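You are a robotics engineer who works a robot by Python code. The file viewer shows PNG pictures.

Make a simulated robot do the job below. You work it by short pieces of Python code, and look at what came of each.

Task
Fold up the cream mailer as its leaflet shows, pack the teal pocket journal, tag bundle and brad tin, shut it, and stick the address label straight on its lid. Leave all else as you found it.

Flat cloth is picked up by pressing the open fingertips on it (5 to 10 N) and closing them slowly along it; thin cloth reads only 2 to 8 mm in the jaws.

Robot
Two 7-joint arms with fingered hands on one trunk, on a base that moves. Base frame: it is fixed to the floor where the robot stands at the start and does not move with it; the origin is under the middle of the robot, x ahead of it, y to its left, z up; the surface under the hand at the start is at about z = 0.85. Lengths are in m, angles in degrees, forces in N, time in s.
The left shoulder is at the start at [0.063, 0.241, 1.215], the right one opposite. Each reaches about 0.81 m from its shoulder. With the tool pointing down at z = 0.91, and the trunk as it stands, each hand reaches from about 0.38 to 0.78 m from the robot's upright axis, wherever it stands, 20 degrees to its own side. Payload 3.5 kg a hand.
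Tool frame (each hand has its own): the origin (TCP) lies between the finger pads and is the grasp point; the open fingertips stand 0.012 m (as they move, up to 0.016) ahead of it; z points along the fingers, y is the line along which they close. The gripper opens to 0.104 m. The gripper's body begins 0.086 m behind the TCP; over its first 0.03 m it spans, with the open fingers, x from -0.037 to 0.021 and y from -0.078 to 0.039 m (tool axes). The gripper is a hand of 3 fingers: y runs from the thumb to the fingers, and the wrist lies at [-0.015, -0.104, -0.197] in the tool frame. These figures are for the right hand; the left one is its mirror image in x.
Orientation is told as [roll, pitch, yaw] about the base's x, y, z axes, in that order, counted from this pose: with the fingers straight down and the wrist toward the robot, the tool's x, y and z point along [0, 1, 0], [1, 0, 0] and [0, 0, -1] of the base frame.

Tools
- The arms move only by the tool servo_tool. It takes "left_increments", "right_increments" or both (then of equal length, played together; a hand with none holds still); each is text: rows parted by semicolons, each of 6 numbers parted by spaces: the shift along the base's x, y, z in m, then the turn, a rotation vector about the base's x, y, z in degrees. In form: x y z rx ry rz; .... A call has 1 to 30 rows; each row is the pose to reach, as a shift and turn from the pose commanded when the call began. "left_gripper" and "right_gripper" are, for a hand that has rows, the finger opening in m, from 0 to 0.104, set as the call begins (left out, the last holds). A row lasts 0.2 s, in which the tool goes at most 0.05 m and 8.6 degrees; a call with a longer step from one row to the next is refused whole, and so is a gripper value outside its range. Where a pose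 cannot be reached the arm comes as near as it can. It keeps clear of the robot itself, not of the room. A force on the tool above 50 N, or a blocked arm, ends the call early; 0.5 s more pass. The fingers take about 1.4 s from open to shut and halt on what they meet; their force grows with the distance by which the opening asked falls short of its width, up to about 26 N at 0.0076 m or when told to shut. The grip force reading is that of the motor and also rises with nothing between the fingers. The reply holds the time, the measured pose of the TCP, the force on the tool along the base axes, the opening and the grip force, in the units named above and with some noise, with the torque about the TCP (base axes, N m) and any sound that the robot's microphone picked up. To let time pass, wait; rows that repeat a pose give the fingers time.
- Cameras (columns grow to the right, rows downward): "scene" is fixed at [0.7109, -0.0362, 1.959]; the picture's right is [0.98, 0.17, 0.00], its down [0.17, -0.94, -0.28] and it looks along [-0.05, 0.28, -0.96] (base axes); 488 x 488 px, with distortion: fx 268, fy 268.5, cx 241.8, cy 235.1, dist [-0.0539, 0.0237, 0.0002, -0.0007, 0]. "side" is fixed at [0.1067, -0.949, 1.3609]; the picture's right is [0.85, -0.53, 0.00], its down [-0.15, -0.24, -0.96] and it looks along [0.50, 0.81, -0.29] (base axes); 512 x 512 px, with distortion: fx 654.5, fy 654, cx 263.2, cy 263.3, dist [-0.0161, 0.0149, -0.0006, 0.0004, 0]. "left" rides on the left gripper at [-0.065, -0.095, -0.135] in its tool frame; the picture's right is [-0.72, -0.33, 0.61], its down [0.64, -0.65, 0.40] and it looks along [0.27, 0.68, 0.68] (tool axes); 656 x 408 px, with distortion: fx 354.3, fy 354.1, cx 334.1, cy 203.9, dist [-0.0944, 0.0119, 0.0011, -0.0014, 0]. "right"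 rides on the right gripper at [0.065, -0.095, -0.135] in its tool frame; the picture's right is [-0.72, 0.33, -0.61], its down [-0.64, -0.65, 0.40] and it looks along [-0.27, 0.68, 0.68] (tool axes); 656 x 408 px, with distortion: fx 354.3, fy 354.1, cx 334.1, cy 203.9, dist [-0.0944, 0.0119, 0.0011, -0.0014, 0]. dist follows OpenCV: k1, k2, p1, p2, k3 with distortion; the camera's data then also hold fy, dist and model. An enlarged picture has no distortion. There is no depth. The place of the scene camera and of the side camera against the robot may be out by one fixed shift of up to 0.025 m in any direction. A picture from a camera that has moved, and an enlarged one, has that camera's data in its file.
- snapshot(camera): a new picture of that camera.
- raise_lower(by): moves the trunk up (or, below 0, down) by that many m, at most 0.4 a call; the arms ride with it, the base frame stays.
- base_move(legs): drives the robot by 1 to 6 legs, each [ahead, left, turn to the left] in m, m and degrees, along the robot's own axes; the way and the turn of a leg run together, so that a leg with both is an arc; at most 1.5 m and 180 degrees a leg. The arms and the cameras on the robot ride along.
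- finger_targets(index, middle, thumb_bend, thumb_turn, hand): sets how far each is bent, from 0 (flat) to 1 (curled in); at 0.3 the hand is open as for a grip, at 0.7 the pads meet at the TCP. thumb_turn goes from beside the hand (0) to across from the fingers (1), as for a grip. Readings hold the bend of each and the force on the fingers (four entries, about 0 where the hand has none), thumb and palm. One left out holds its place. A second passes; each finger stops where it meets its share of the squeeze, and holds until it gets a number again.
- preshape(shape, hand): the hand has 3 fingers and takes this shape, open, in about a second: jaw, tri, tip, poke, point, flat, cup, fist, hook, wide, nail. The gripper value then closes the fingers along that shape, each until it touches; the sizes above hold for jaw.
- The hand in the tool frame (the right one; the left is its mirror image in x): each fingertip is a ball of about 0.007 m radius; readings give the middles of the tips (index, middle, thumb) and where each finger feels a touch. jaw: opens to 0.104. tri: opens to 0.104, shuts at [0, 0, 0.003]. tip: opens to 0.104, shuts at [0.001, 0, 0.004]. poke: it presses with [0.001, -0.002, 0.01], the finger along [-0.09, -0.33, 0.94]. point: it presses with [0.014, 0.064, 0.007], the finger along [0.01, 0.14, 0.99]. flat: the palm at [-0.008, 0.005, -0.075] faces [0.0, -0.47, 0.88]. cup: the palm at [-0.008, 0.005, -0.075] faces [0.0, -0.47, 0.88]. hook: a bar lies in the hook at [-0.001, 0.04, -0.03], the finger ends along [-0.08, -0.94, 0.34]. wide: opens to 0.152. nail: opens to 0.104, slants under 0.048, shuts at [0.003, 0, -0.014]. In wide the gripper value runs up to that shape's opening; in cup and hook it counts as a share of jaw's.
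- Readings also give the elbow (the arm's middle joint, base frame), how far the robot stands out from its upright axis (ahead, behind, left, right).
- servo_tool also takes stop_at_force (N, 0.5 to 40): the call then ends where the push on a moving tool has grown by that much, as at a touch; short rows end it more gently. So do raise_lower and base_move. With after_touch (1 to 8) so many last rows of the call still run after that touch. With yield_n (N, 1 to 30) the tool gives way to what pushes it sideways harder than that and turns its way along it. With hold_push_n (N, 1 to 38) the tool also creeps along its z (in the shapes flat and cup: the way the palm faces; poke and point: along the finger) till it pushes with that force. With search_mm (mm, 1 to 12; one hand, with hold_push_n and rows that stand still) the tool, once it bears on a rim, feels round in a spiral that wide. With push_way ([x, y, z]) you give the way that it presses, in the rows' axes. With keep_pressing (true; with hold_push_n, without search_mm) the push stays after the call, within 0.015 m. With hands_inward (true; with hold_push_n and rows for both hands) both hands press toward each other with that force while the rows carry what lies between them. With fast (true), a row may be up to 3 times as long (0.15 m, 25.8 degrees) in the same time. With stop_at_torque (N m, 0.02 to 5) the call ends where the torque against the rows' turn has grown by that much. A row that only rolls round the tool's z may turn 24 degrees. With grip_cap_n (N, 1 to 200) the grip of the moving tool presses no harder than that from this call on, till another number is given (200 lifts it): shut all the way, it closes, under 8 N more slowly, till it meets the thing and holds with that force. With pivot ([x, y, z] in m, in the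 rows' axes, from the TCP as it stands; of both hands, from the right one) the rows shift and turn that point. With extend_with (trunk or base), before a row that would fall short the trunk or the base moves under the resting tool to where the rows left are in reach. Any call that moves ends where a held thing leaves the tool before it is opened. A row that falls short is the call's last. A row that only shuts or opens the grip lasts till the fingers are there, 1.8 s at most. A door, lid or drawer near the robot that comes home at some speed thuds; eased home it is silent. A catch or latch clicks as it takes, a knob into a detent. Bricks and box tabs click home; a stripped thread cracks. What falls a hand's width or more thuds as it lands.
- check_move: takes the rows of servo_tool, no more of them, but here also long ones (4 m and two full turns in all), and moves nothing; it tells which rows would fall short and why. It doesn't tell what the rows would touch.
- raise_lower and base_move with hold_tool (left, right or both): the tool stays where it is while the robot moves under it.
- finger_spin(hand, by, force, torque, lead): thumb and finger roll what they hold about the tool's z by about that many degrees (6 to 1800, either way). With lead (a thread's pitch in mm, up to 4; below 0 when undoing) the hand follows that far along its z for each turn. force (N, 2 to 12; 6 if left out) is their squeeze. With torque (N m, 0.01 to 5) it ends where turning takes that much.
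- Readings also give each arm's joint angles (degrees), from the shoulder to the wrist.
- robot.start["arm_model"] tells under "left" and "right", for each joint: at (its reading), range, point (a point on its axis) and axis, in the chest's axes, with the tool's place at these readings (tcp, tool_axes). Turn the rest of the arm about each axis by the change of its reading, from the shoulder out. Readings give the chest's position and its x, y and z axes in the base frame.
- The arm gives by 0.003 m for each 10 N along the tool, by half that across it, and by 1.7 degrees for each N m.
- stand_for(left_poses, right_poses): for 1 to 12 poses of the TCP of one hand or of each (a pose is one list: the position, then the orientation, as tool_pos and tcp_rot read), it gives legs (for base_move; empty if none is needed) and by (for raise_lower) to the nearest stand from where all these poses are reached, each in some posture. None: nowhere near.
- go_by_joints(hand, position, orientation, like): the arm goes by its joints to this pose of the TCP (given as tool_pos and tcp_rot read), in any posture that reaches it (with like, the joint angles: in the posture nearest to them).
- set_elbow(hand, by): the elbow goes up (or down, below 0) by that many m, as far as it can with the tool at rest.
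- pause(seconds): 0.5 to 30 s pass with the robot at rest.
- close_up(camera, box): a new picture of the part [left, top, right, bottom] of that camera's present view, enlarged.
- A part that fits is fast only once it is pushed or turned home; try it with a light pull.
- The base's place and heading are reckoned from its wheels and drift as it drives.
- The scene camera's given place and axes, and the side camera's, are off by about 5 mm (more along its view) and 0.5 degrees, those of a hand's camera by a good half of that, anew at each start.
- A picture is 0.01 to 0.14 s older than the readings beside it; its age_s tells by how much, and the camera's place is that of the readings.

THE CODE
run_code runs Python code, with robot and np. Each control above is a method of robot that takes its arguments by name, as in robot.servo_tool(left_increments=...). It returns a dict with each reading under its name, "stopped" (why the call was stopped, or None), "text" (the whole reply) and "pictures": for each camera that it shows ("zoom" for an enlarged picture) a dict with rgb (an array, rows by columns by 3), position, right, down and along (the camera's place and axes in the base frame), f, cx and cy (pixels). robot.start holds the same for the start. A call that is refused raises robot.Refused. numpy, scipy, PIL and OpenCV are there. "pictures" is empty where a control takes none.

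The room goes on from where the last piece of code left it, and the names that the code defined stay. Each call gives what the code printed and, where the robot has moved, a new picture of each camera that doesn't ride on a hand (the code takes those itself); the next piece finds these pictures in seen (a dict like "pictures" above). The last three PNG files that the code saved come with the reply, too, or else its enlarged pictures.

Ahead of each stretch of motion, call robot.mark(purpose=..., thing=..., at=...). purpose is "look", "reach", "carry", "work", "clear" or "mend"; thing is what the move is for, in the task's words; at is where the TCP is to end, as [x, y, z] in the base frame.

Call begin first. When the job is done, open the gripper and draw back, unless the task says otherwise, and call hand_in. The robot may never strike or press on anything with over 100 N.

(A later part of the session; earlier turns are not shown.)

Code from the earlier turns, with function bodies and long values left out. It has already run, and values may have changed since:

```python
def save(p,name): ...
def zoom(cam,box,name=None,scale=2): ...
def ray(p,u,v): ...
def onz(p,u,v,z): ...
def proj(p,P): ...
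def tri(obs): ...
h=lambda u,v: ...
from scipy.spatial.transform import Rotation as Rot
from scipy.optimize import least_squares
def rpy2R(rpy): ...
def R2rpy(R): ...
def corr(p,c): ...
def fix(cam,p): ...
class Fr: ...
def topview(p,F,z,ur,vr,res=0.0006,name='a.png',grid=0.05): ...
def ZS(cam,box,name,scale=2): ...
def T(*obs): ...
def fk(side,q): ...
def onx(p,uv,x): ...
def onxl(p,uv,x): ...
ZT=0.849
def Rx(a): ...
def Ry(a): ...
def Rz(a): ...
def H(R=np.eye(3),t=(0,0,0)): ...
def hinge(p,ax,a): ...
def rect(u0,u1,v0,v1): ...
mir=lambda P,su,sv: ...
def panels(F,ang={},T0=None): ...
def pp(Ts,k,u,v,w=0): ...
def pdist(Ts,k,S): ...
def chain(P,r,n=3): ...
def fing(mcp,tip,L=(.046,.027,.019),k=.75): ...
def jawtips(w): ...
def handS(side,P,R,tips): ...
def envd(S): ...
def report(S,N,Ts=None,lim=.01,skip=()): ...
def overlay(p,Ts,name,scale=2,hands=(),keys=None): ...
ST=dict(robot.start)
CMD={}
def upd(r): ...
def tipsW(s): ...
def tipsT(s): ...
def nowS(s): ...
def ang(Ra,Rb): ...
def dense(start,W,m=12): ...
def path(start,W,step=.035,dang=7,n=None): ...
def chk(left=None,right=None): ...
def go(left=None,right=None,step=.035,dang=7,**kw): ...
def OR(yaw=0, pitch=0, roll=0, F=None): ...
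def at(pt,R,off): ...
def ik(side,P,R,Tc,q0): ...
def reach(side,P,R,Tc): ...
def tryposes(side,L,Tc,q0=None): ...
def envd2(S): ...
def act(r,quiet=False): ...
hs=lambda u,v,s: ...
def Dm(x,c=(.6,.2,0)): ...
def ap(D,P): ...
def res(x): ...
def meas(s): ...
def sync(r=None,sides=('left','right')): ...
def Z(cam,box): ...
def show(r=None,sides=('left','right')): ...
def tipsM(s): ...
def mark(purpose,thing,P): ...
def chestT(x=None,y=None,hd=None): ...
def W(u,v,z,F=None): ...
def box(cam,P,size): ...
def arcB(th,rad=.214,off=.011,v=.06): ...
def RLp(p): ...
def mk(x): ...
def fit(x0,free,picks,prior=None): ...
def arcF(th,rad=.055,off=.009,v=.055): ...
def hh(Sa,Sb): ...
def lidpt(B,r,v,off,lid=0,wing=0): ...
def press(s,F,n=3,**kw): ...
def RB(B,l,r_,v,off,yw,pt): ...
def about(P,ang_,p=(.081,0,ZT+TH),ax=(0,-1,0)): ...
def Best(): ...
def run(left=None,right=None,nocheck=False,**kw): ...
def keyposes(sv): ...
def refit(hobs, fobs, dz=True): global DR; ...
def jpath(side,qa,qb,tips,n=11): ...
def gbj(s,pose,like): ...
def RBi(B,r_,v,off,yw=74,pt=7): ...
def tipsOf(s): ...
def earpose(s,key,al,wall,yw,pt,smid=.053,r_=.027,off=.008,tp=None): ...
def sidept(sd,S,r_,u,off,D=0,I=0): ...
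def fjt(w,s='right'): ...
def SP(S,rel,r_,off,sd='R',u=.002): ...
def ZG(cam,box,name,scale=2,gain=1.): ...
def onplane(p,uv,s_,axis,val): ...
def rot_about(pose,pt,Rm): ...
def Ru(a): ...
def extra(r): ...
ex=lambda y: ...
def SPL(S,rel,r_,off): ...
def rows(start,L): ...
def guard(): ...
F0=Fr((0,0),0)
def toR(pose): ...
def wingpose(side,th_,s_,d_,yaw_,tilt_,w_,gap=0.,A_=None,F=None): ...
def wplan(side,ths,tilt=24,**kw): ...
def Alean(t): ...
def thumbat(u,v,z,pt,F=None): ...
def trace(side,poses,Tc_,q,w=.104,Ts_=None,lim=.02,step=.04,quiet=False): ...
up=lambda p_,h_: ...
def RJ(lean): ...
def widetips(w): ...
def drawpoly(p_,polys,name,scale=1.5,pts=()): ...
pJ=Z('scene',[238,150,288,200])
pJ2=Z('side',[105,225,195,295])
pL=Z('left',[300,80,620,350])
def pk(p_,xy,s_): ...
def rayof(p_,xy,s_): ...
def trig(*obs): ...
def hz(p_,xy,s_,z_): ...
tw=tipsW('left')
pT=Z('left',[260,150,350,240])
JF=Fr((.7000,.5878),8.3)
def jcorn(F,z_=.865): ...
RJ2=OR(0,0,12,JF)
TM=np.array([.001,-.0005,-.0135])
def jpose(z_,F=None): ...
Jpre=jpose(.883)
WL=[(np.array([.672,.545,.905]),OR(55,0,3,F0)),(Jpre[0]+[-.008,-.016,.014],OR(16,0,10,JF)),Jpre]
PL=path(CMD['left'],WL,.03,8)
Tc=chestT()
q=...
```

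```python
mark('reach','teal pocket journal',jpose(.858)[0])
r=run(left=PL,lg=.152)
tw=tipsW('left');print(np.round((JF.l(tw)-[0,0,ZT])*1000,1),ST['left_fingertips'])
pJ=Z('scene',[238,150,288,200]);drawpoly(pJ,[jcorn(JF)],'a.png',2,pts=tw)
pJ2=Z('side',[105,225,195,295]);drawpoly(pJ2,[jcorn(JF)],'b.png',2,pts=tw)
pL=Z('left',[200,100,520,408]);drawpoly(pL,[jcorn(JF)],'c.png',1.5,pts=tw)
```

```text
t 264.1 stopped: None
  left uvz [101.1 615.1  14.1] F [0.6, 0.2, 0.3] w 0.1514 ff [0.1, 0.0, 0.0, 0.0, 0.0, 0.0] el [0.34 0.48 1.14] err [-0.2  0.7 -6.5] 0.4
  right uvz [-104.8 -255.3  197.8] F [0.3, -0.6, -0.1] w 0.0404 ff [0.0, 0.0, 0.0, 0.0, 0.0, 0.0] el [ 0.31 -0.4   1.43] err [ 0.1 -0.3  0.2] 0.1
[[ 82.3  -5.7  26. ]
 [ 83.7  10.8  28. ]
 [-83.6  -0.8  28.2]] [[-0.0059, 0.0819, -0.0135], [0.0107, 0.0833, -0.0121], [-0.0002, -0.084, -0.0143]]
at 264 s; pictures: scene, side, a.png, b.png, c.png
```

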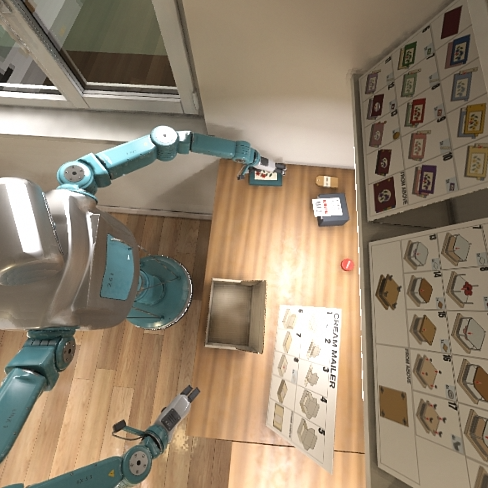

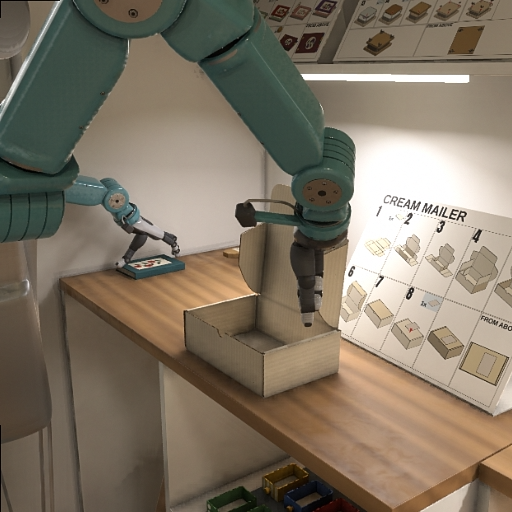

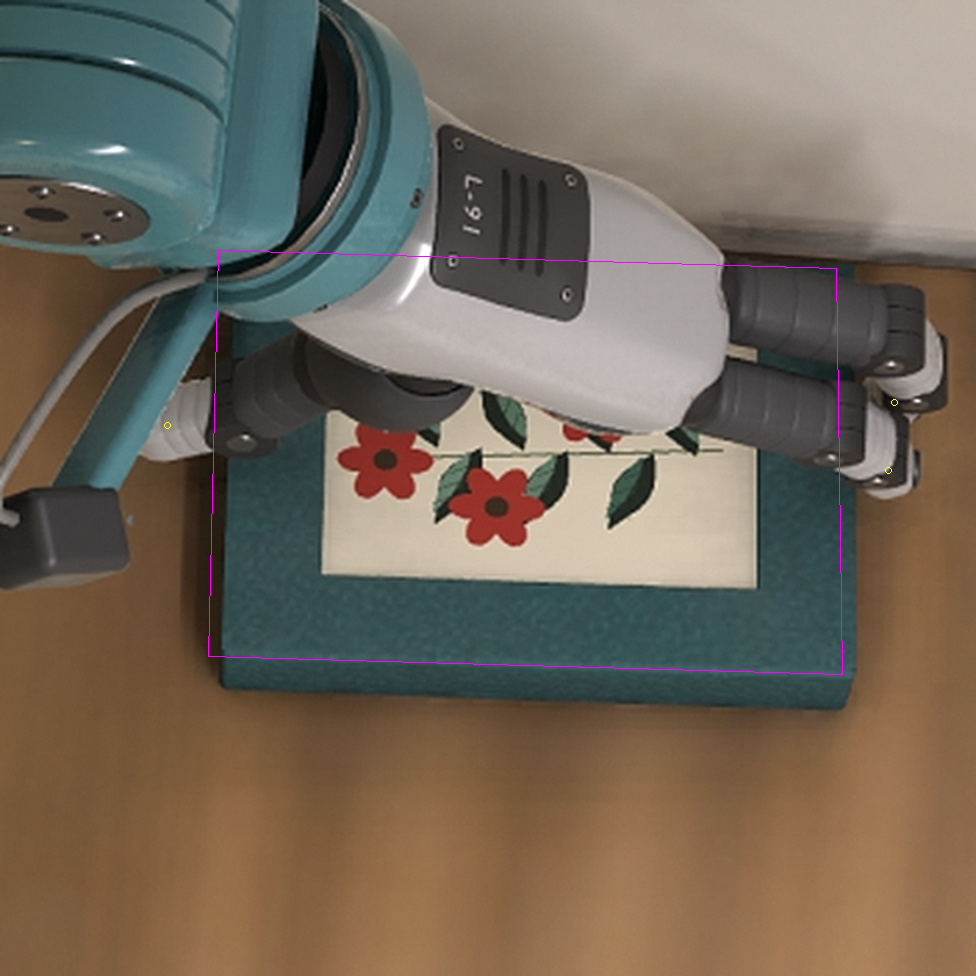

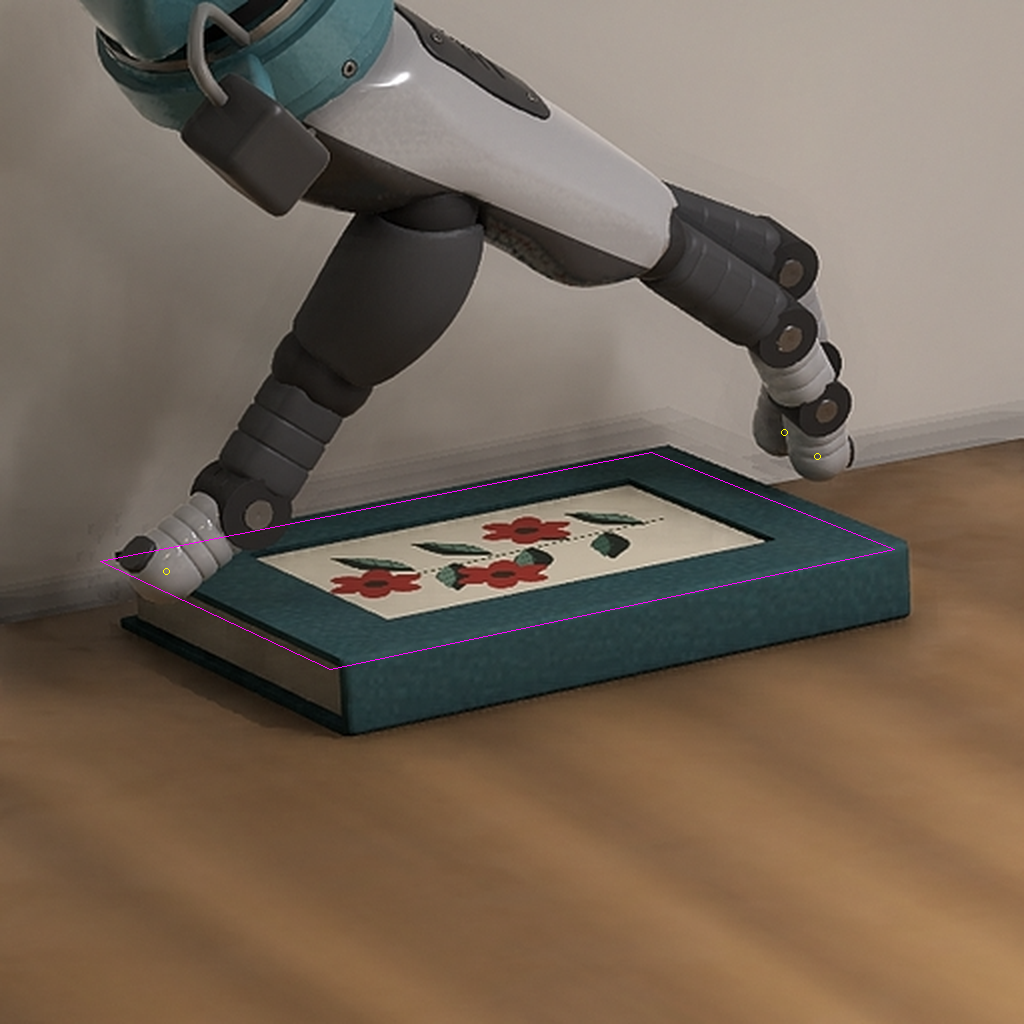

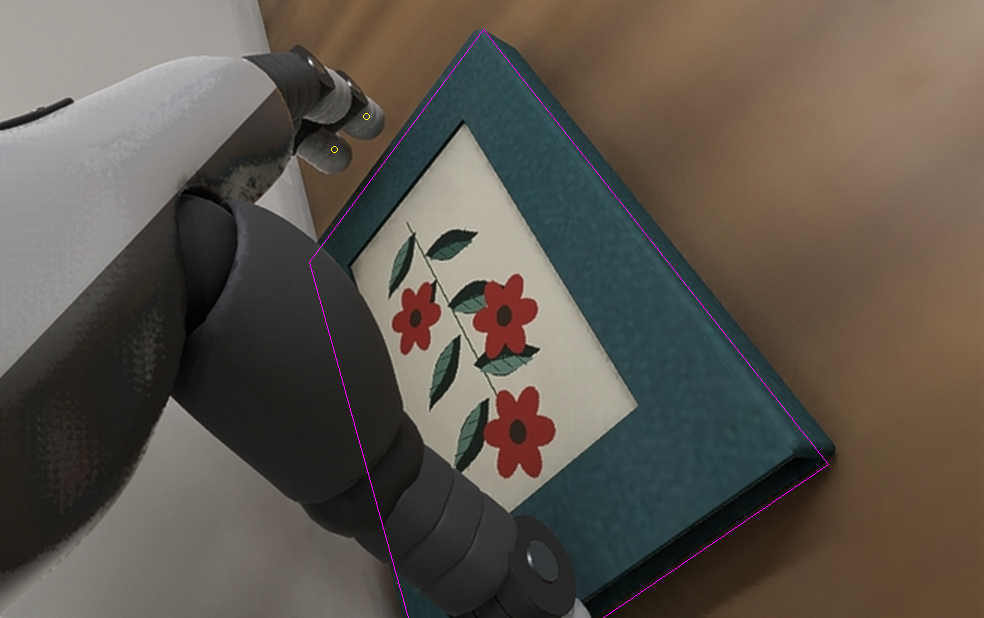

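```python
sync(sides=('left',))
Pa,Ra=CMD['left']
ax=JF.R[:,0]
mark('mend','teal pocket journal (draw it clear of the wall)',Pa+ax*.0044+[-.035,-.03,-.012])
r=run(left=[(Pa+ax*.0044+[0,0,-.003],Ra),(Pa+ax*.0044+[0,0,-.008],Ra),(Pa+ax*.0044+[0,0,-.0125],Ra)],stop_at_force=4,ok=True)
print(np.round((JF.l(tipsW('left'))-[0,0,ZT])*1000,1))
r=run(left=[CMD['left']],lg=.12,grip_cap_n=10)
print(np.round((JF.l(tipsW('left'))-[0,0,ZT])*1000,1),ST['left_grasp_force'],ST['left_bend'])
pJ2=Z('side',[105,225,195,295]);drawpoly(pJ2,[],'b.png',2,pts=tipsW('left'))
```

```text
t 265.2 stopped: None
   left_touch [None, None, [-0.001, -0.0726, -0.0137]]
  left uvz [105.9 614.6   4.2] F [1.2, -0.3, 1.1] w 0.1514 ff [0.1, 0.0, 0.0, 0.1, 1.7, 0.0] el [0.35 0.47 1.13] err [ 0.4 -0.7  2.6] 0.1
  right uvz [-105.  -256.1  196.9] F [-0.7, 0.3, 0.3] w 0.0404 ff [0.0, 0.1, 0.0, 0.1, 0.0, 0.1] el [ 0.31 -0.4   1.43] err [ 0.  -1.1 -0.7] 0.1
[[ 87.1  -6.3  16. ]
 [ 88.4  10.2  17.9]
 [-78.8  -1.7  18.5]]
t 266.1 stopped: None
   left_mean force [0.29, -0.4, 3.07]
   left_touch [[-0.0071, 0.0707, -0.0155], None, [0.0001, -0.0747, -0.0131]]
   right_mean force [0.11, 0.17, 0.11]
  left uvz [104.7 614.4   5.5] F [-1.3, -1.1, 4.6] w 0.1452 ff [2.7, 0.1, 0.0, 0.0, 5.5, 0.1] el [0.35 0.47 1.13] err [-0.8 -1.   3.9] 0.3
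  right uvz [-105.2 -256.3  196.8] F [0.3, -0.6, 1.3] w 0.0404 ff [0.0, 0.0, 0.0, 0.1, 0.0, 0.0] el [ 0.31 -0.4   1.43] err [-0.2 -1.3 -0.8] 0.1
[[ 80.2  -5.3  12.6]
 [ 82.   11.   16.9]
 [-79.2  -1.8  19.7]] 5.2 [0.19, 0.2, 0.0, 1.0]
at 266 s; pictures: scene, side, b.png
```

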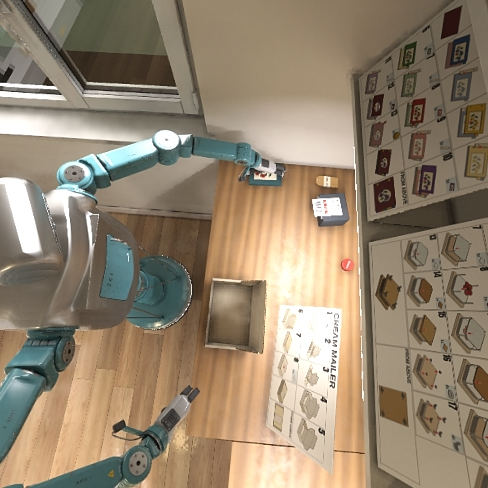

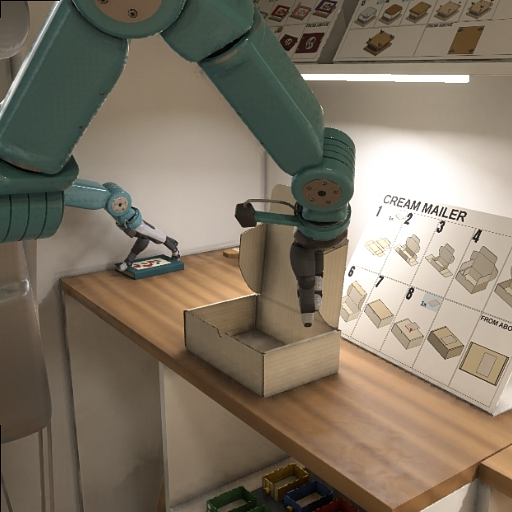

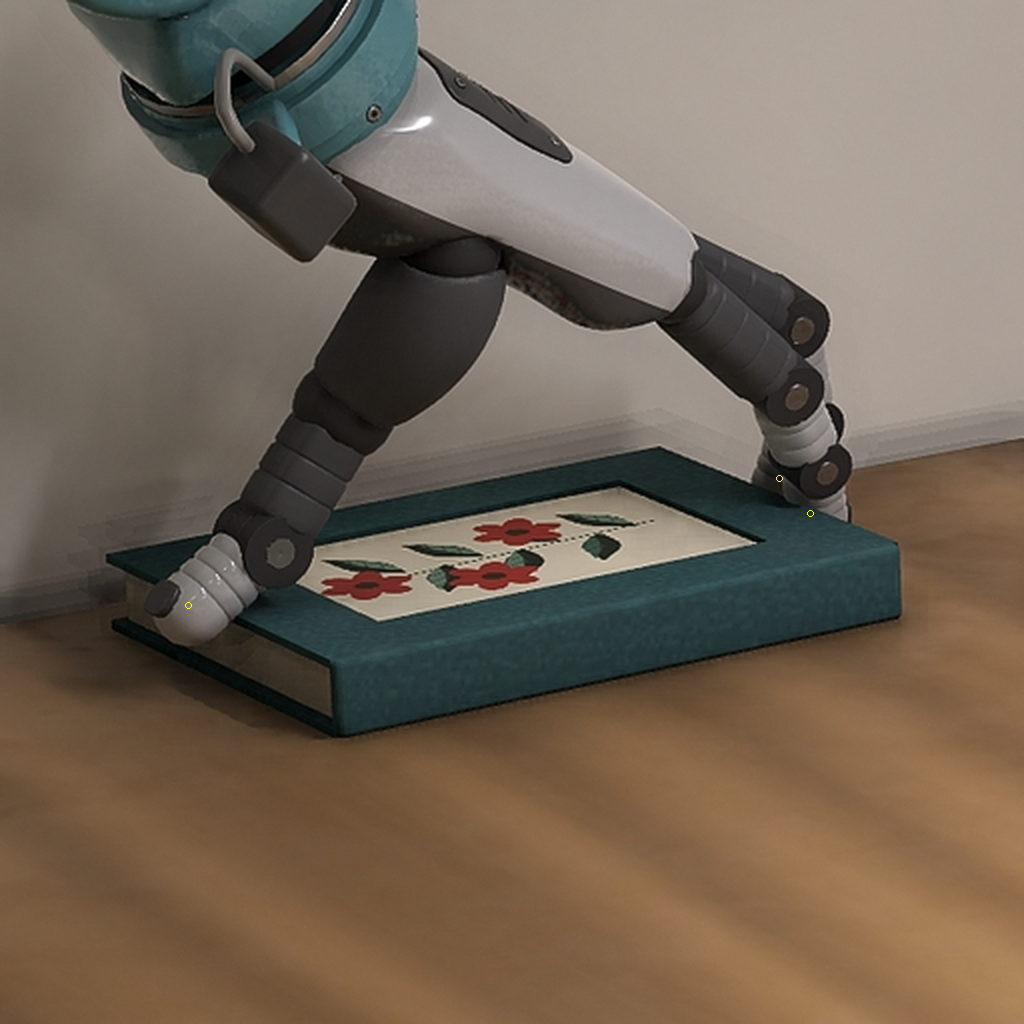

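```python
Pa,Ra=CMD['left']
r=go(left=[(Pa+[-.034,-.032,.001],Ra)],step=.01)
print(np.round((JF.l(tipsW('left'))-[0,0,ZT])*1000,1),ST['left_grasp_force'])
pJ=Z('scene',[234,155,284,205]);drawpoly(pJ,[jcorn(Fr(JF.o[:2]+[-.033,-.032],8.3))],'a.png',2,pts=tipsW('left'))
pJ2=Z('side',[100,225,190,295]);drawpoly(pJ2,[jcorn(Fr(JF.o[:2]+[-.033,-.032],8.3))],'b.png',2,pts=tipsW('left'))
```

```text
t 267.6 stopped: None
   left_touch [[-0.0064, 0.0707, -0.0138], [0.0112, 0.0712, -0.0085], [0.0001, -0.0745, -0.0126]]
  left uvz [ 70.3 587.7   4.5] F [1.0, 0.7, 4.3] w 0.1458 ff [3.0, 0.9, 0.1, 0.0, 4.4, 0.0] el [0.31 0.51 1.14] err [1.4 1.3 1.9] 0.2
  right uvz [-104.9 -256.   196.9] F [-0.1, 0.4, 1.2] w 0.0404 ff [0.0, 0.1, 0.1, 0.0, 0.0, 0.0] el [ 0.31 -0.4   1.43] err [ 0.1 -1.  -0.7] 0.1
[[  45.9  -31.4   12.9]
 [  46.2  -14.    16.2]
 [-113.8  -25.6   18.7]] 4.8
at 268 s; pictures: scene, side, a.png, b.png
```

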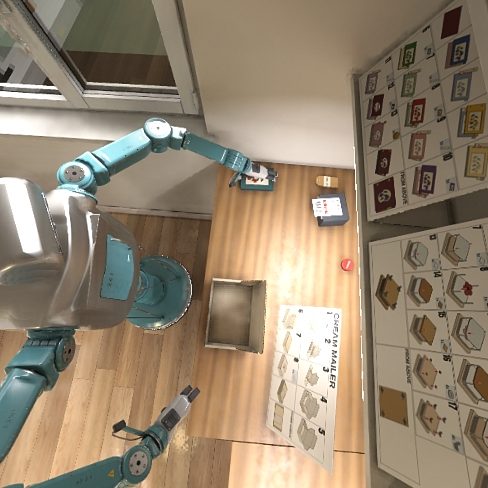

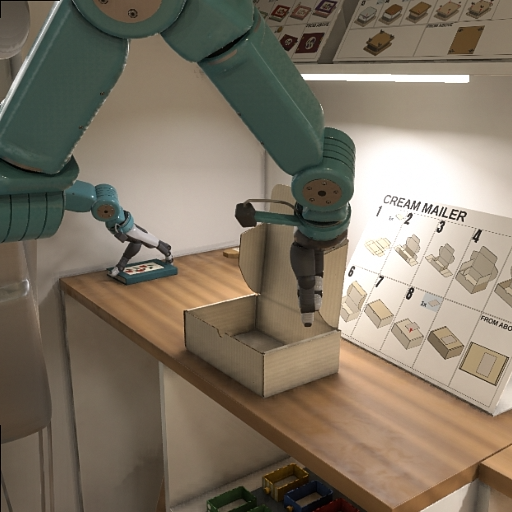

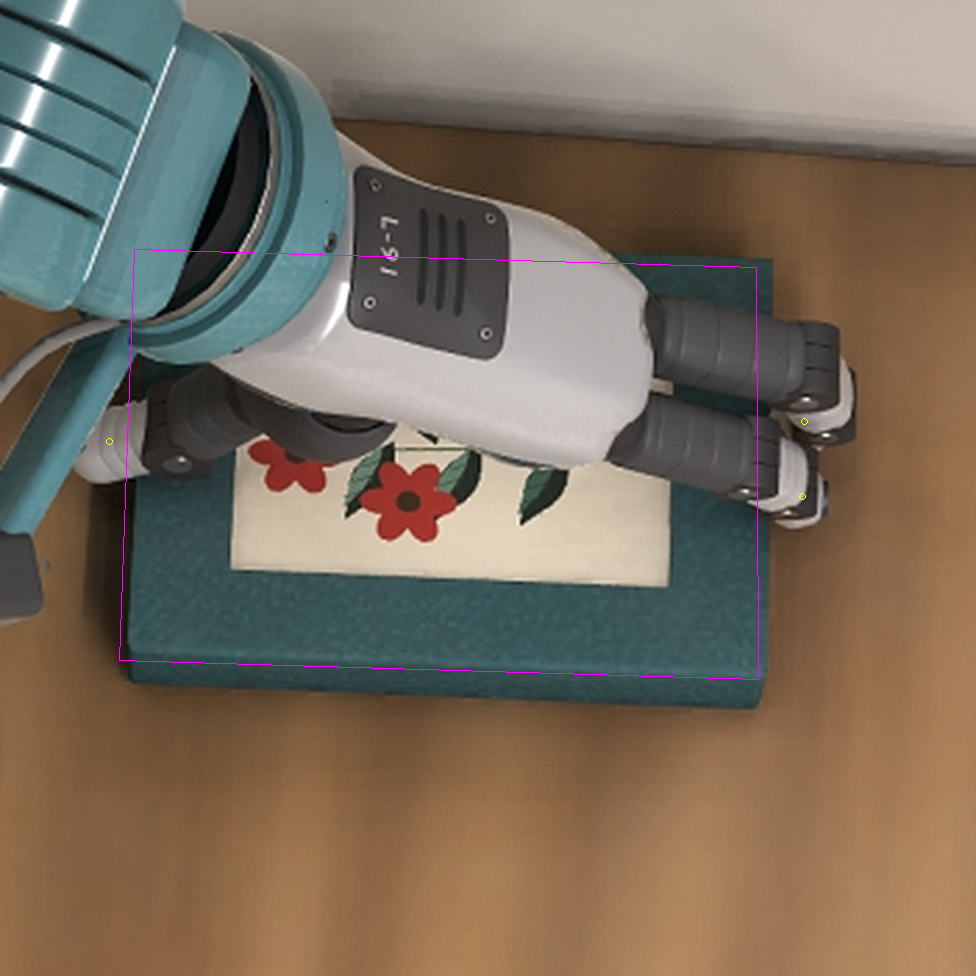

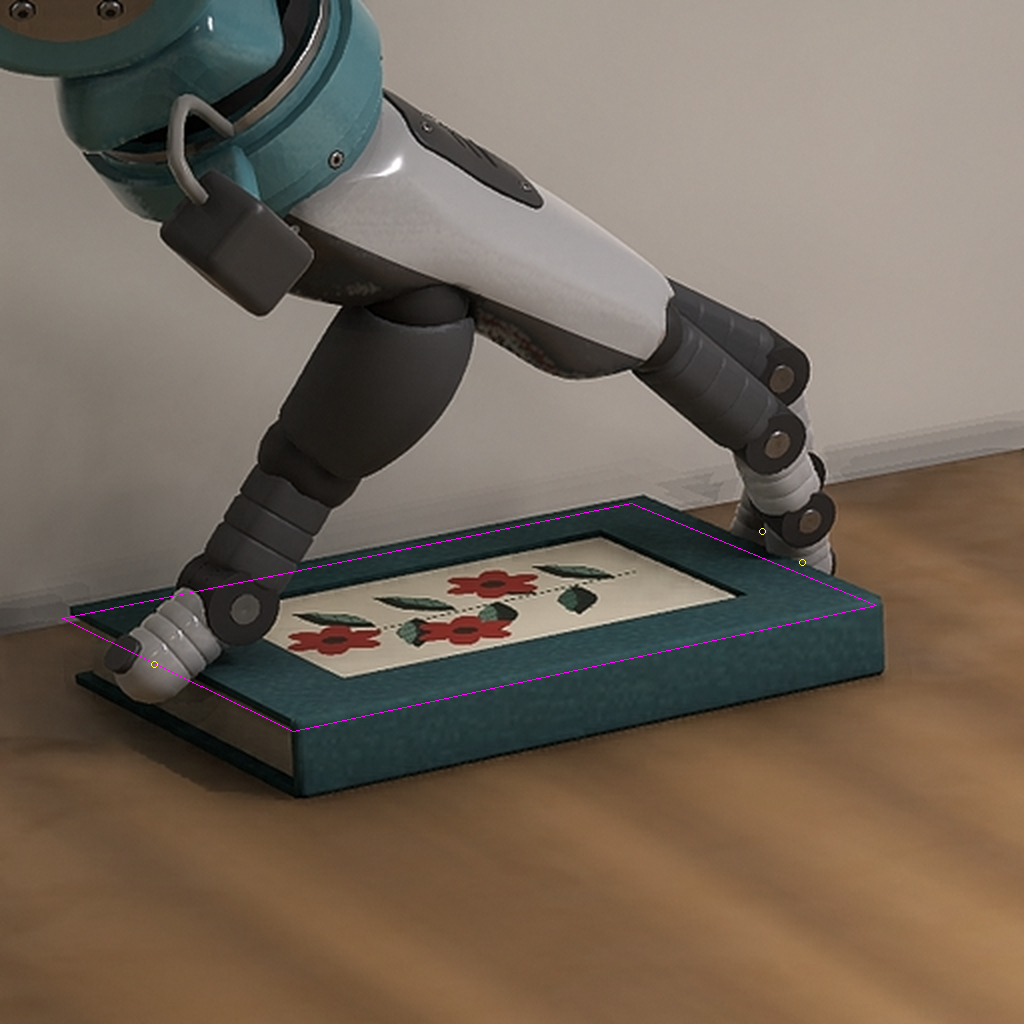

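```python
sync(sides=('left',))
JF=Fr((.6695,.5588),8.3)
Pa,Ra=CMD['left']
RJ3=RJ(6)
TM3=np.array([.001,0,-.003])
def jpose3(z_,dy=0.,F=None): return at((F or JF).w([0,dy,z_]),OR(90,0,-6,F or JF),TM3)
Jpre=jpose3(.882,-.002)
WL=[(Pa+[0,0,.018],Ra),(Pa+[0,-.004,.036],OR(25,0,7,JF)),(Jpre[0]+[0,-.003,.012],OR(70,0,-3,JF)),Jpre]
PL=path(CMD['left'],WL,.012,8);q=ST['left_joint angles'];Tc=chestT()
for i,ps in enumerate(PL+[jpose3(.858)]):
    q,e,el=ik('left',*ps,Tc,q)
    print(ps[0].round(3),report(*handS('left',*ps,widetips(.15 if i<6 else .126)),None,.03),el.round(2),reach('left',*ps,Tc)[0])
mark('reach','teal pocket journal',jpose3(.858)[0])
r=run(left=PL[:5],lg=.152,grip_cap_n=200,quiet=True)
r=run(left=PL[5:],lg=.124)
tw=tipsW('left');print(np.round((JF.l(tw)-[0,0,ZT])*1000,1),ST['left_fingertips'])
pJ=Z('scene',[234,155,284,205]);drawpoly(pJ,[jcorn(JF)],'a.png',2,pts=tw)
pJ2=Z('side',[100,225,190,295]);drawpoly(pJ2,[jcorn(JF)],'b.png',2,pts=tw)
pL=Z('left',[200,100,600,408]);drawpoly(pL,[jcorn(JF)],'c.png',1.5,pts=tw)
```

```text
[0.672 0.56  0.865] {'table': ('index', 19)} [0.31 0.51 1.15] 0.52
[0.672 0.56  0.877] {} [0.31 0.52 1.15] 0.516
[0.672 0.559 0.885] {} [0.31 0.51 1.15] 0.513
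[0.672 0.557 0.889] {} [0.31 0.51 1.15] 0.513
[0.672 0.556 0.89 ] {} [0.32 0.51 1.15] 0.514
[0.672 0.555 0.89 ] {} [0.32 0.5  1.15] 0.515
[0.672 0.555 0.891] {'wall': ('middle', 29)} [0.33 0.5  1.15] 0.516
[0.671 0.555 0.891] {'wall': ('middle', 23)} [0.33 0.49 1.15] 0.519
[0.671 0.554 0.891] {'wall': ('middle', 19)} [0.34 0.49 1.14] 0.524
[0.671 0.554 0.891] {'wall': ('middle', 16)} [0.35 0.48 1.14] 0.529
[0.671 0.554 0.89 ] {'wall': ('middle', 15)} [0.36 0.47 1.14] 0.535
[0.671 0.555 0.886] {'wall': ('middle', 14)} [0.37 0.46 1.14] 0.545
[0.671 0.557 0.879] {'wall': ('middle', 14), 'table': ('middle', 25)} [0.38 0.44 1.13] 0.555
[0.671 0.559 0.855] {'wall': ('middle', 12), 'table': ('middle', 1)} [0.38 0.43 1.12] 0.562
t 271.0 stopped: None
  left uvz [ 68.6 583.4  29.4] F [-0.1, -0.3, -0.2] w 0.1244 ff [0.0, 0.1, 0.1, 0.0, 0.0, 0.0] el [0.38 0.44 1.13] err [-0.5 -1.3 -0.7] 0.6
  right uvz [-104.5 -256.   196.5] F [-0.8, 0.3, -0.6] w 0.0404 ff [0.1, 0.1, 0.0, 0.1, 0.1, 0.0] el [ 0.31 -0.41  1.43] err [ 0.5 -1.  -1.1] 0.0
[[  6.2  66.   33.4]
 [-11.2  66.7  29.6]
 [  0.6 -73.3  33.6]] [[-0.0064, 0.0692, -0.0031], [0.0113, 0.07, -0.0011], [0.0, -0.0701, -0.0045]]
at 271 s; pictures: scene, side, a.png, b.png, c.png
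```

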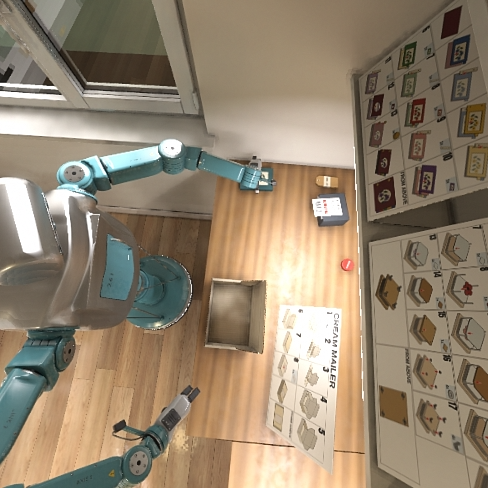

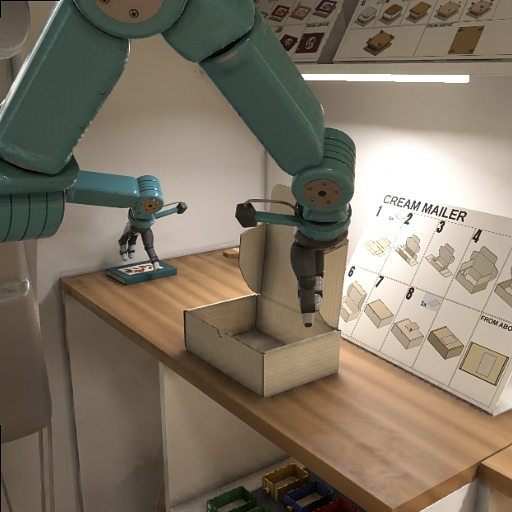

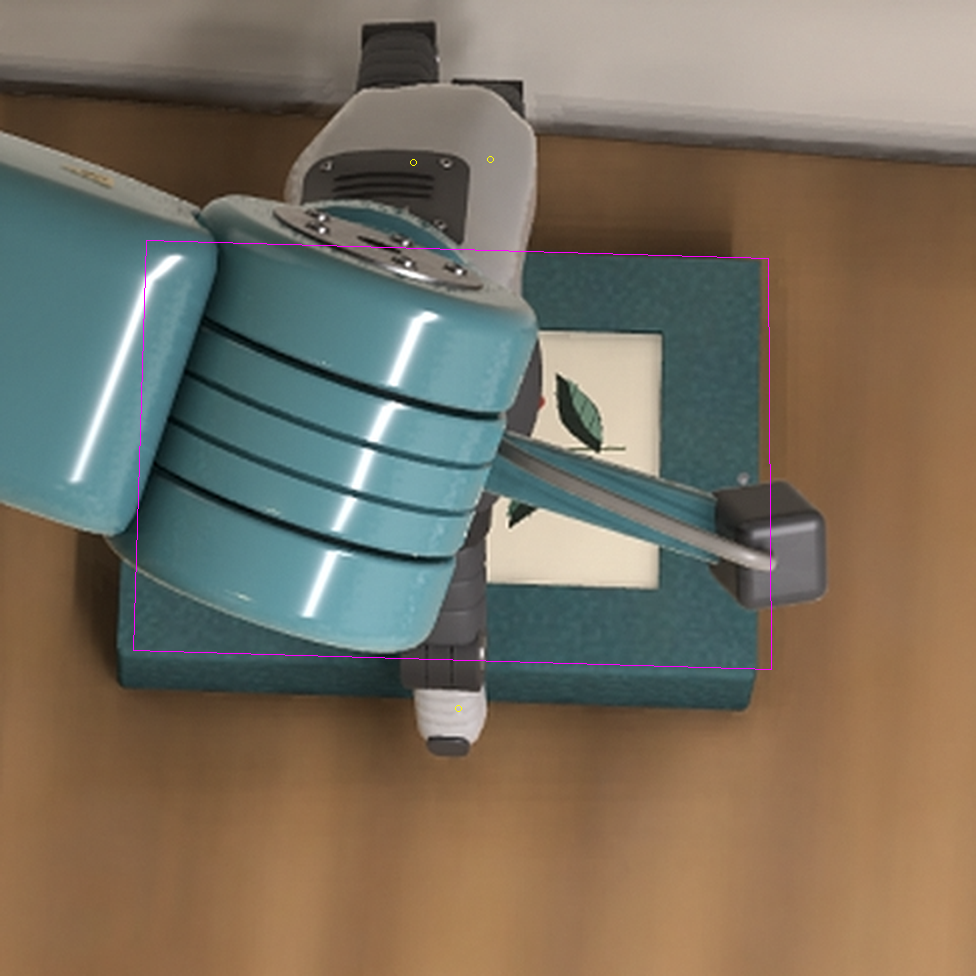

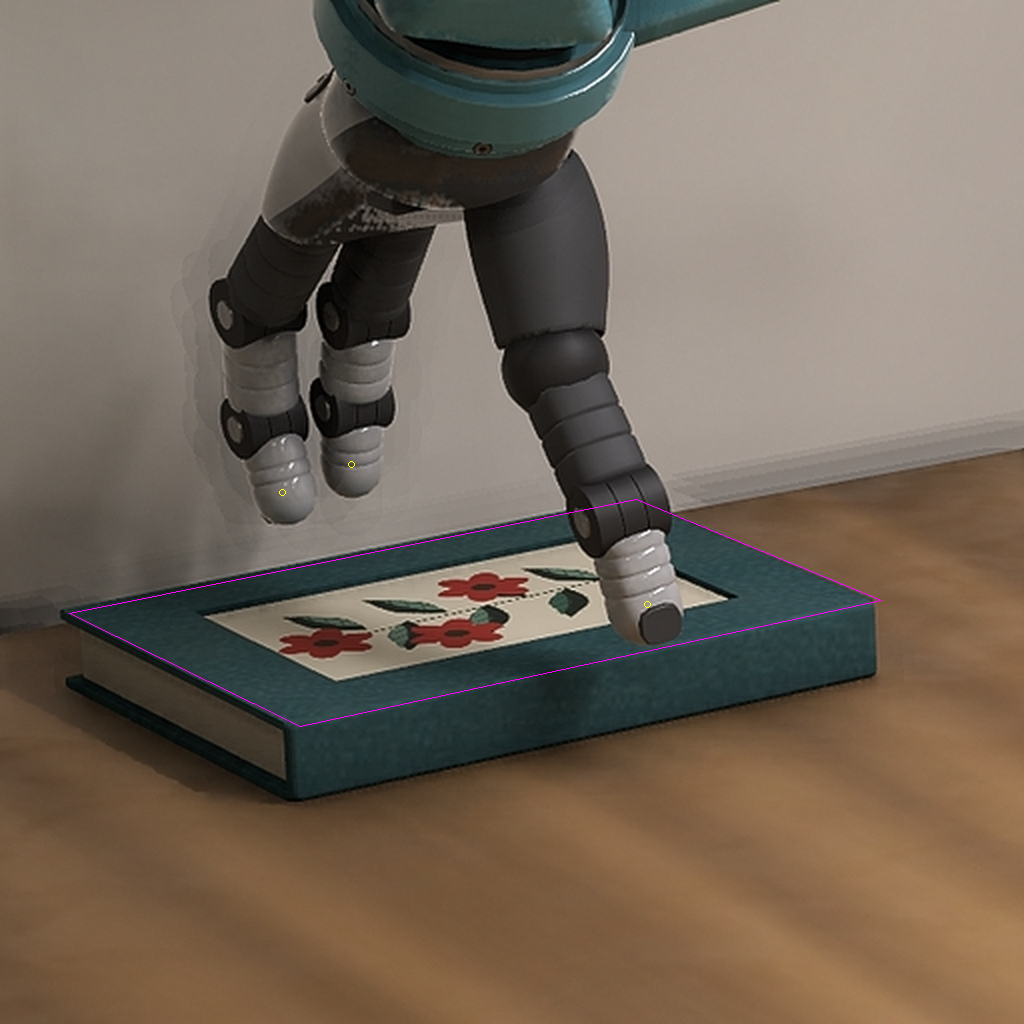

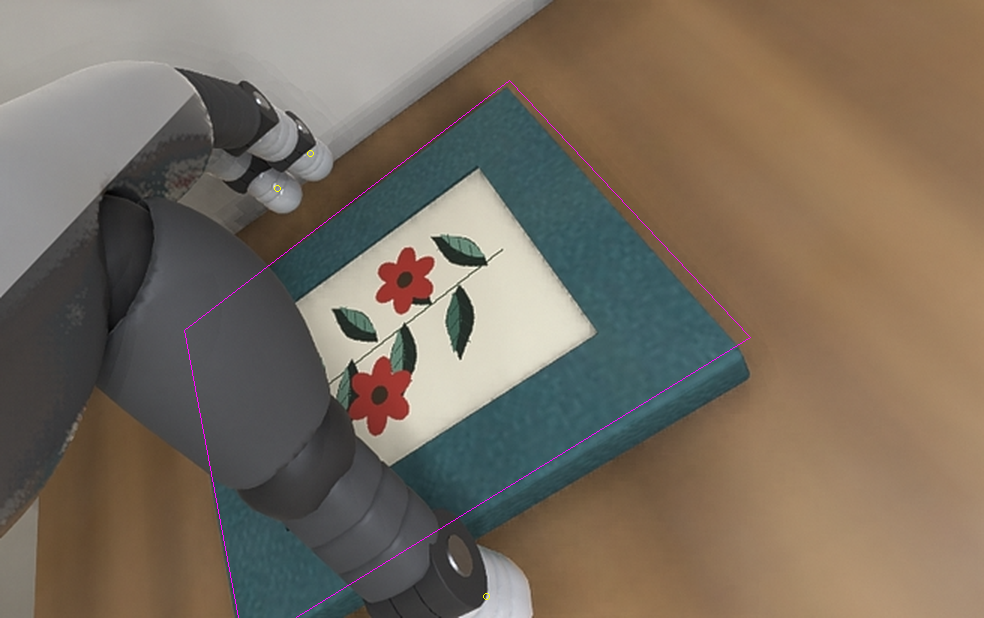

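```python
sync(sides=('left',))
JF=Fr((.6672,.5584),8.3)
Jg=(JF.w([0,-.001,ZT+.0132]),OR(90,0,-4,JF))
r=go(left=[Jg],step=.007,quiet=True)
print(np.round((JF.l(tipsW('left'))-[0,0,ZT])*1000,1),ST['left_wrist_force'])
r=run(left=[CMD['left']],lg=.08,grip_cap_n=18)
print(np.round((JF.l(tipsW('left'))-[0,0,ZT])*1000,1),ST['left_grasp_force'])
mark('carry','teal pocket journal',W(0,0,.017))
Pa,Ra=CMD['left']
r=run(left=[(Pa+[0,-.001,.008],Ra),(Pa+[-.002,-.004,.02],Ra),(Pa+[-.004,-.012,.035],Ra)])
print(np.round((JF.l(tipsW('left'))-[0,0,ZT])*1000,1),ST['left_grasp_force'],ST['left_ft_torque'])
def held(side,F_pts,pose0): 
    P_,R_=meas(side);return (np.array(F_pts)-pose0[0])@pose0[1]@R_.T+P_
JH=(Pa.copy(),Ra.copy());JCw=jcorn(JF)
pJ2=Z('side',[100,215,190,295]);drawpoly(pJ2,[held('left',JCw,JH)],'b.png',2,pts=tipsW('left'))
pL=Z('left',[200,100,600,408]);drawpoly(pL,[held('left',JCw,JH)],'c.png',1.5,pts=tipsW('left'))
```

```text
[[  6.9  68.9  17.2]
 [-10.6  69.7  13.9]
 [  0.3 -70.4  18.6]] [-0.5, -0.2, 0.5]
t 273.5 stopped: None
   left_mean force [-0.22, -0.44, 0.94]
   left_touch [[-0.0061, 0.0532, -0.0021], [0.0111, 0.0519, -0.0008], [0.0007, -0.054, -0.0029]]
   right_mean force [-0.2, -0.07, -0.02]
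  left uvz [ 65.1 586.8  14. ] F [0.2, 0.1, 2.7] w 0.1026 ff [12.7, 8.5, 0.1, 0.0, 20.2, 0.0] el [0.38 0.43 1.13] err [-0.6  1.4  0.8] 0.5
  right uvz [-104.8 -256.   196.7] F [0.2, -0.6, 0.0] w 0.0404 ff [0.0, 0.1, 0.0, 0.0, 0.0, 0.1] el [ 0.31 -0.41  1.43] err [ 0.2 -1.  -0.9] 0.1
[[  6.5  59.5  11.2]
 [-10.8  55.6   8.6]
 [ -0.9 -59.5  12.9]] 17.9
t 274.6 stopped: None
   left_touch [[-0.006, 0.052, 0.0001], [0.0098, 0.0524, -0.0015], [0.0004, -0.0552, -0.0018]]
  left uvz [ 60.4 573.7  47.6] F [0.6, 0.6, -1.4] w 0.1006 ff [13.4, 8.7, 0.1, 0.0, 20.0, 0.0] el [0.37 0.45 1.14] err [-0.  -0.  -0.6] 0.4
  right uvz [-104.6 -255.8  196.8] F [-0.1, 0.3, -0.7] w 0.0404 ff [0.0, 0.0, 0.1, 0.0, 0.0, 0.1] el [ 0.31 -0.41  1.43] err [ 0.4 -0.8 -0.8] 0.1
[[  1.6  45.9  45.2]
 [-17.   42.3  43. ]
 [ -5.2 -73.5  47.2]] 18.1 [0.0, 0.02, 0.03]
at 275 s; pictures: scene, side, b.png, c.png
```

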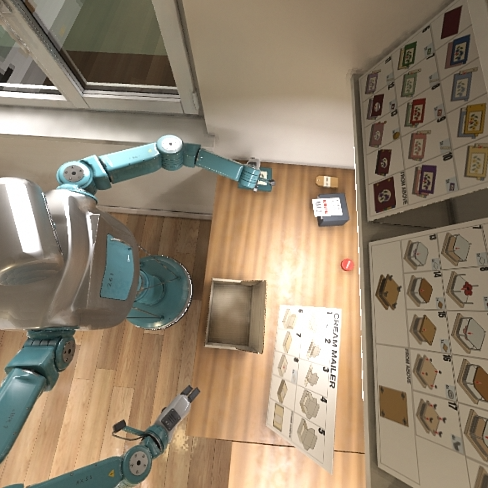

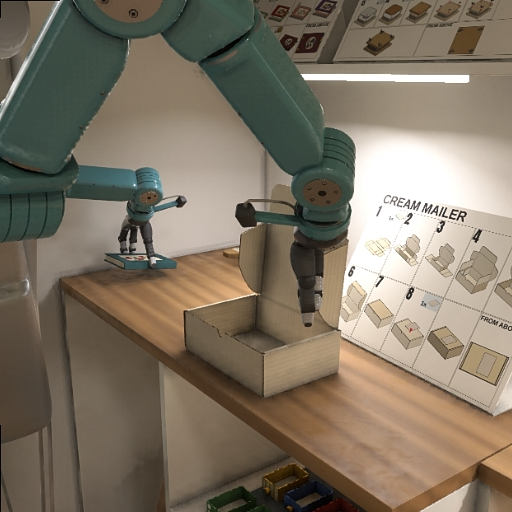

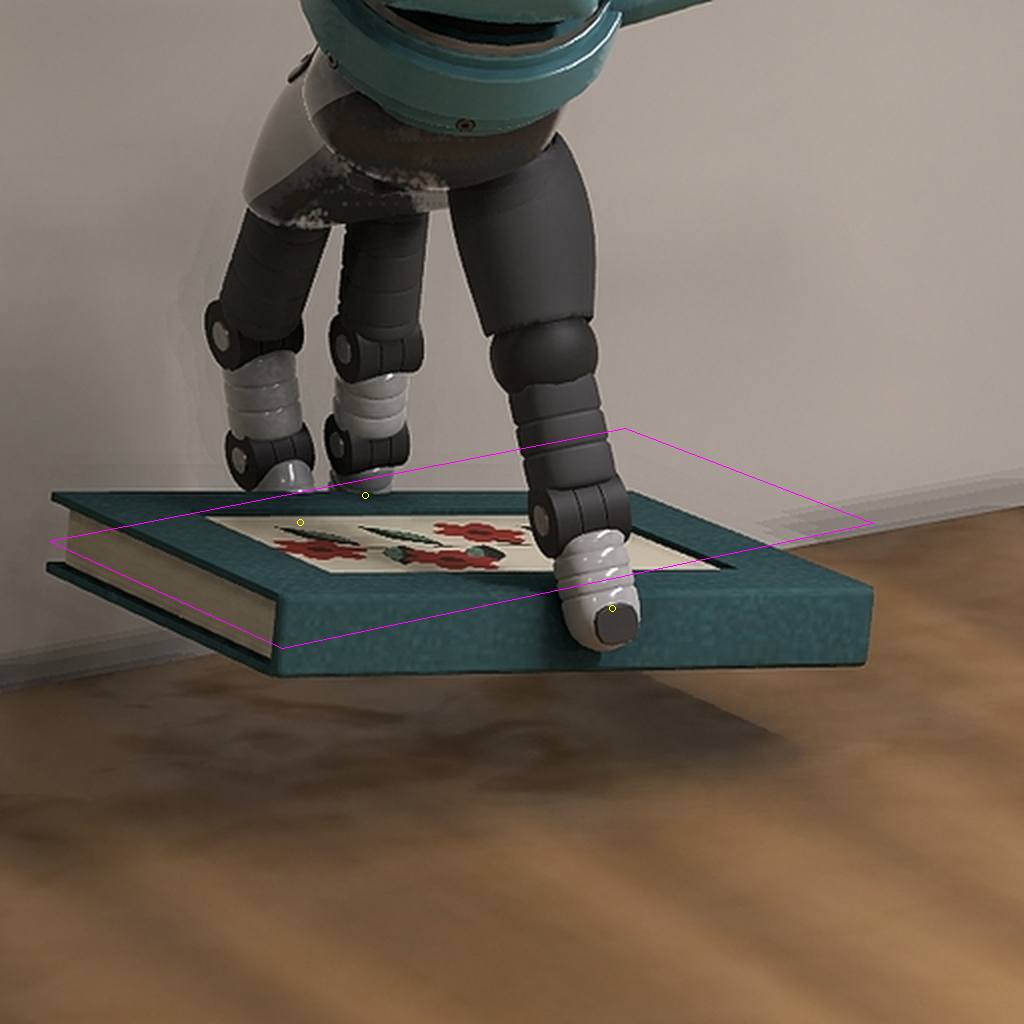

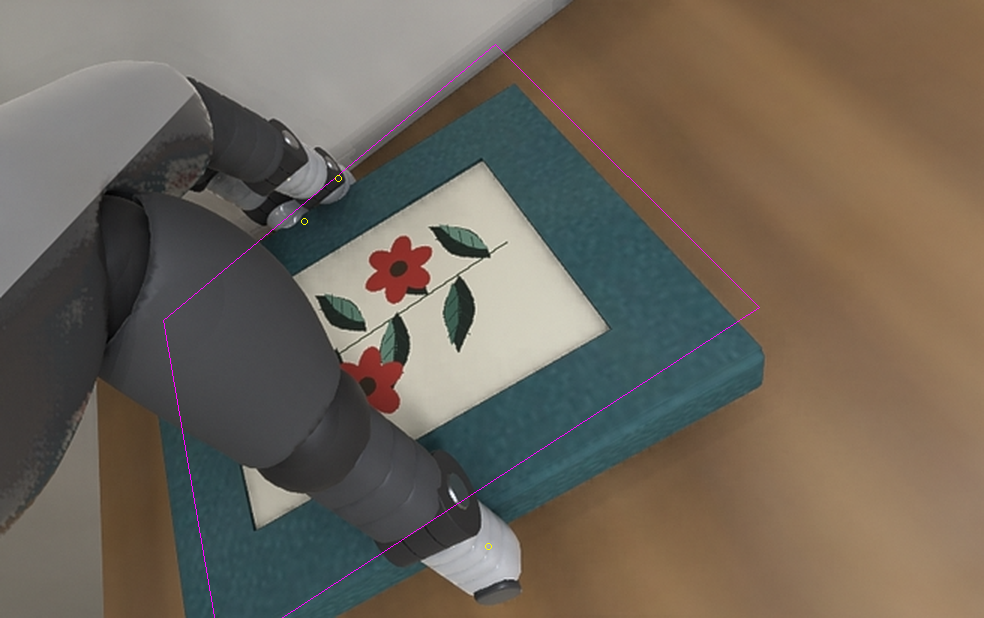

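```python
JL=np.array([(-.0723,.0525,.008),(.0723,.0525,.008),(.0723,-.0525,.008),(-.0723,-.0525,.008)])
def fitrigid(T0,obs):
    def f_(z):
        T_=T0@H(Rot.from_rotvec(z[3:]).as_matrix(),z[:3]);r_=[]
        for p_,xy,s_,ql in obs: r_+=list((proj(p_,ap(T_,ql))[0]+.5)*s_-.5-np.array(xy))
        return np.r_[r_,z[:3]*200,z[3:]*10]
    s=least_squares(f_,np.zeros(6));print('res',f_(s.x)[:-6].round(0));return T0@H(Rot.from_rotvec(s.x[3:]).as_matrix(),s.x[:3])
Pm,Rm=meas('left')
TJ=fitrigid(H(JF.R,Pm-[0,0,.005]),[(pL,(515,85),1.5,JL[1]),(pL,(763,347),1.5,JL[2]),(pJ2,(52,493),2,JL[0]),(pJ2,(277,594),2,JL[3]),(pJ2,(872,588),2,JL[2]),(pJ2,(632,490),2,JL[1])])
print(TJ.round(4),Rot.from_matrix(TJ[:3,:3]).as_euler('ZYX',degrees=True))
HJ=np.linalg.inv(H(Rm,Pm))@TJ;print(HJ.round(4))
print(np.round(ap(np.linalg.inv(TJ),tipsW('left'))*1000,1))
```

```text
res [ 0. -5.  1.  2.  0.  0.  1. -0. -1. -1. -2.  2.]
[[ 0.9779 -0.1281  0.1651  0.6611]
 [ 0.1243  0.9917  0.033   0.5443]
 [-0.168  -0.0117  0.9857  0.8903]
 [ 0.      0.      0.      1.    ]] [ 7.2437  9.6687 -0.6821]
[[-0.9698 -0.0152 -0.2433  0.0028]
 [-0.0175  0.9998  0.0071 -0.0007]
 [ 0.2431  0.0112 -0.9699  0.0061]
 [ 0.      0.      0.      1.    ]]
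[[  7.8  59.    5.9]
 [-10.1  55.2   0.7]
 [  2.9 -60.5   5.8]]
at 275 s; pictures: none, as the robot has not moved
```

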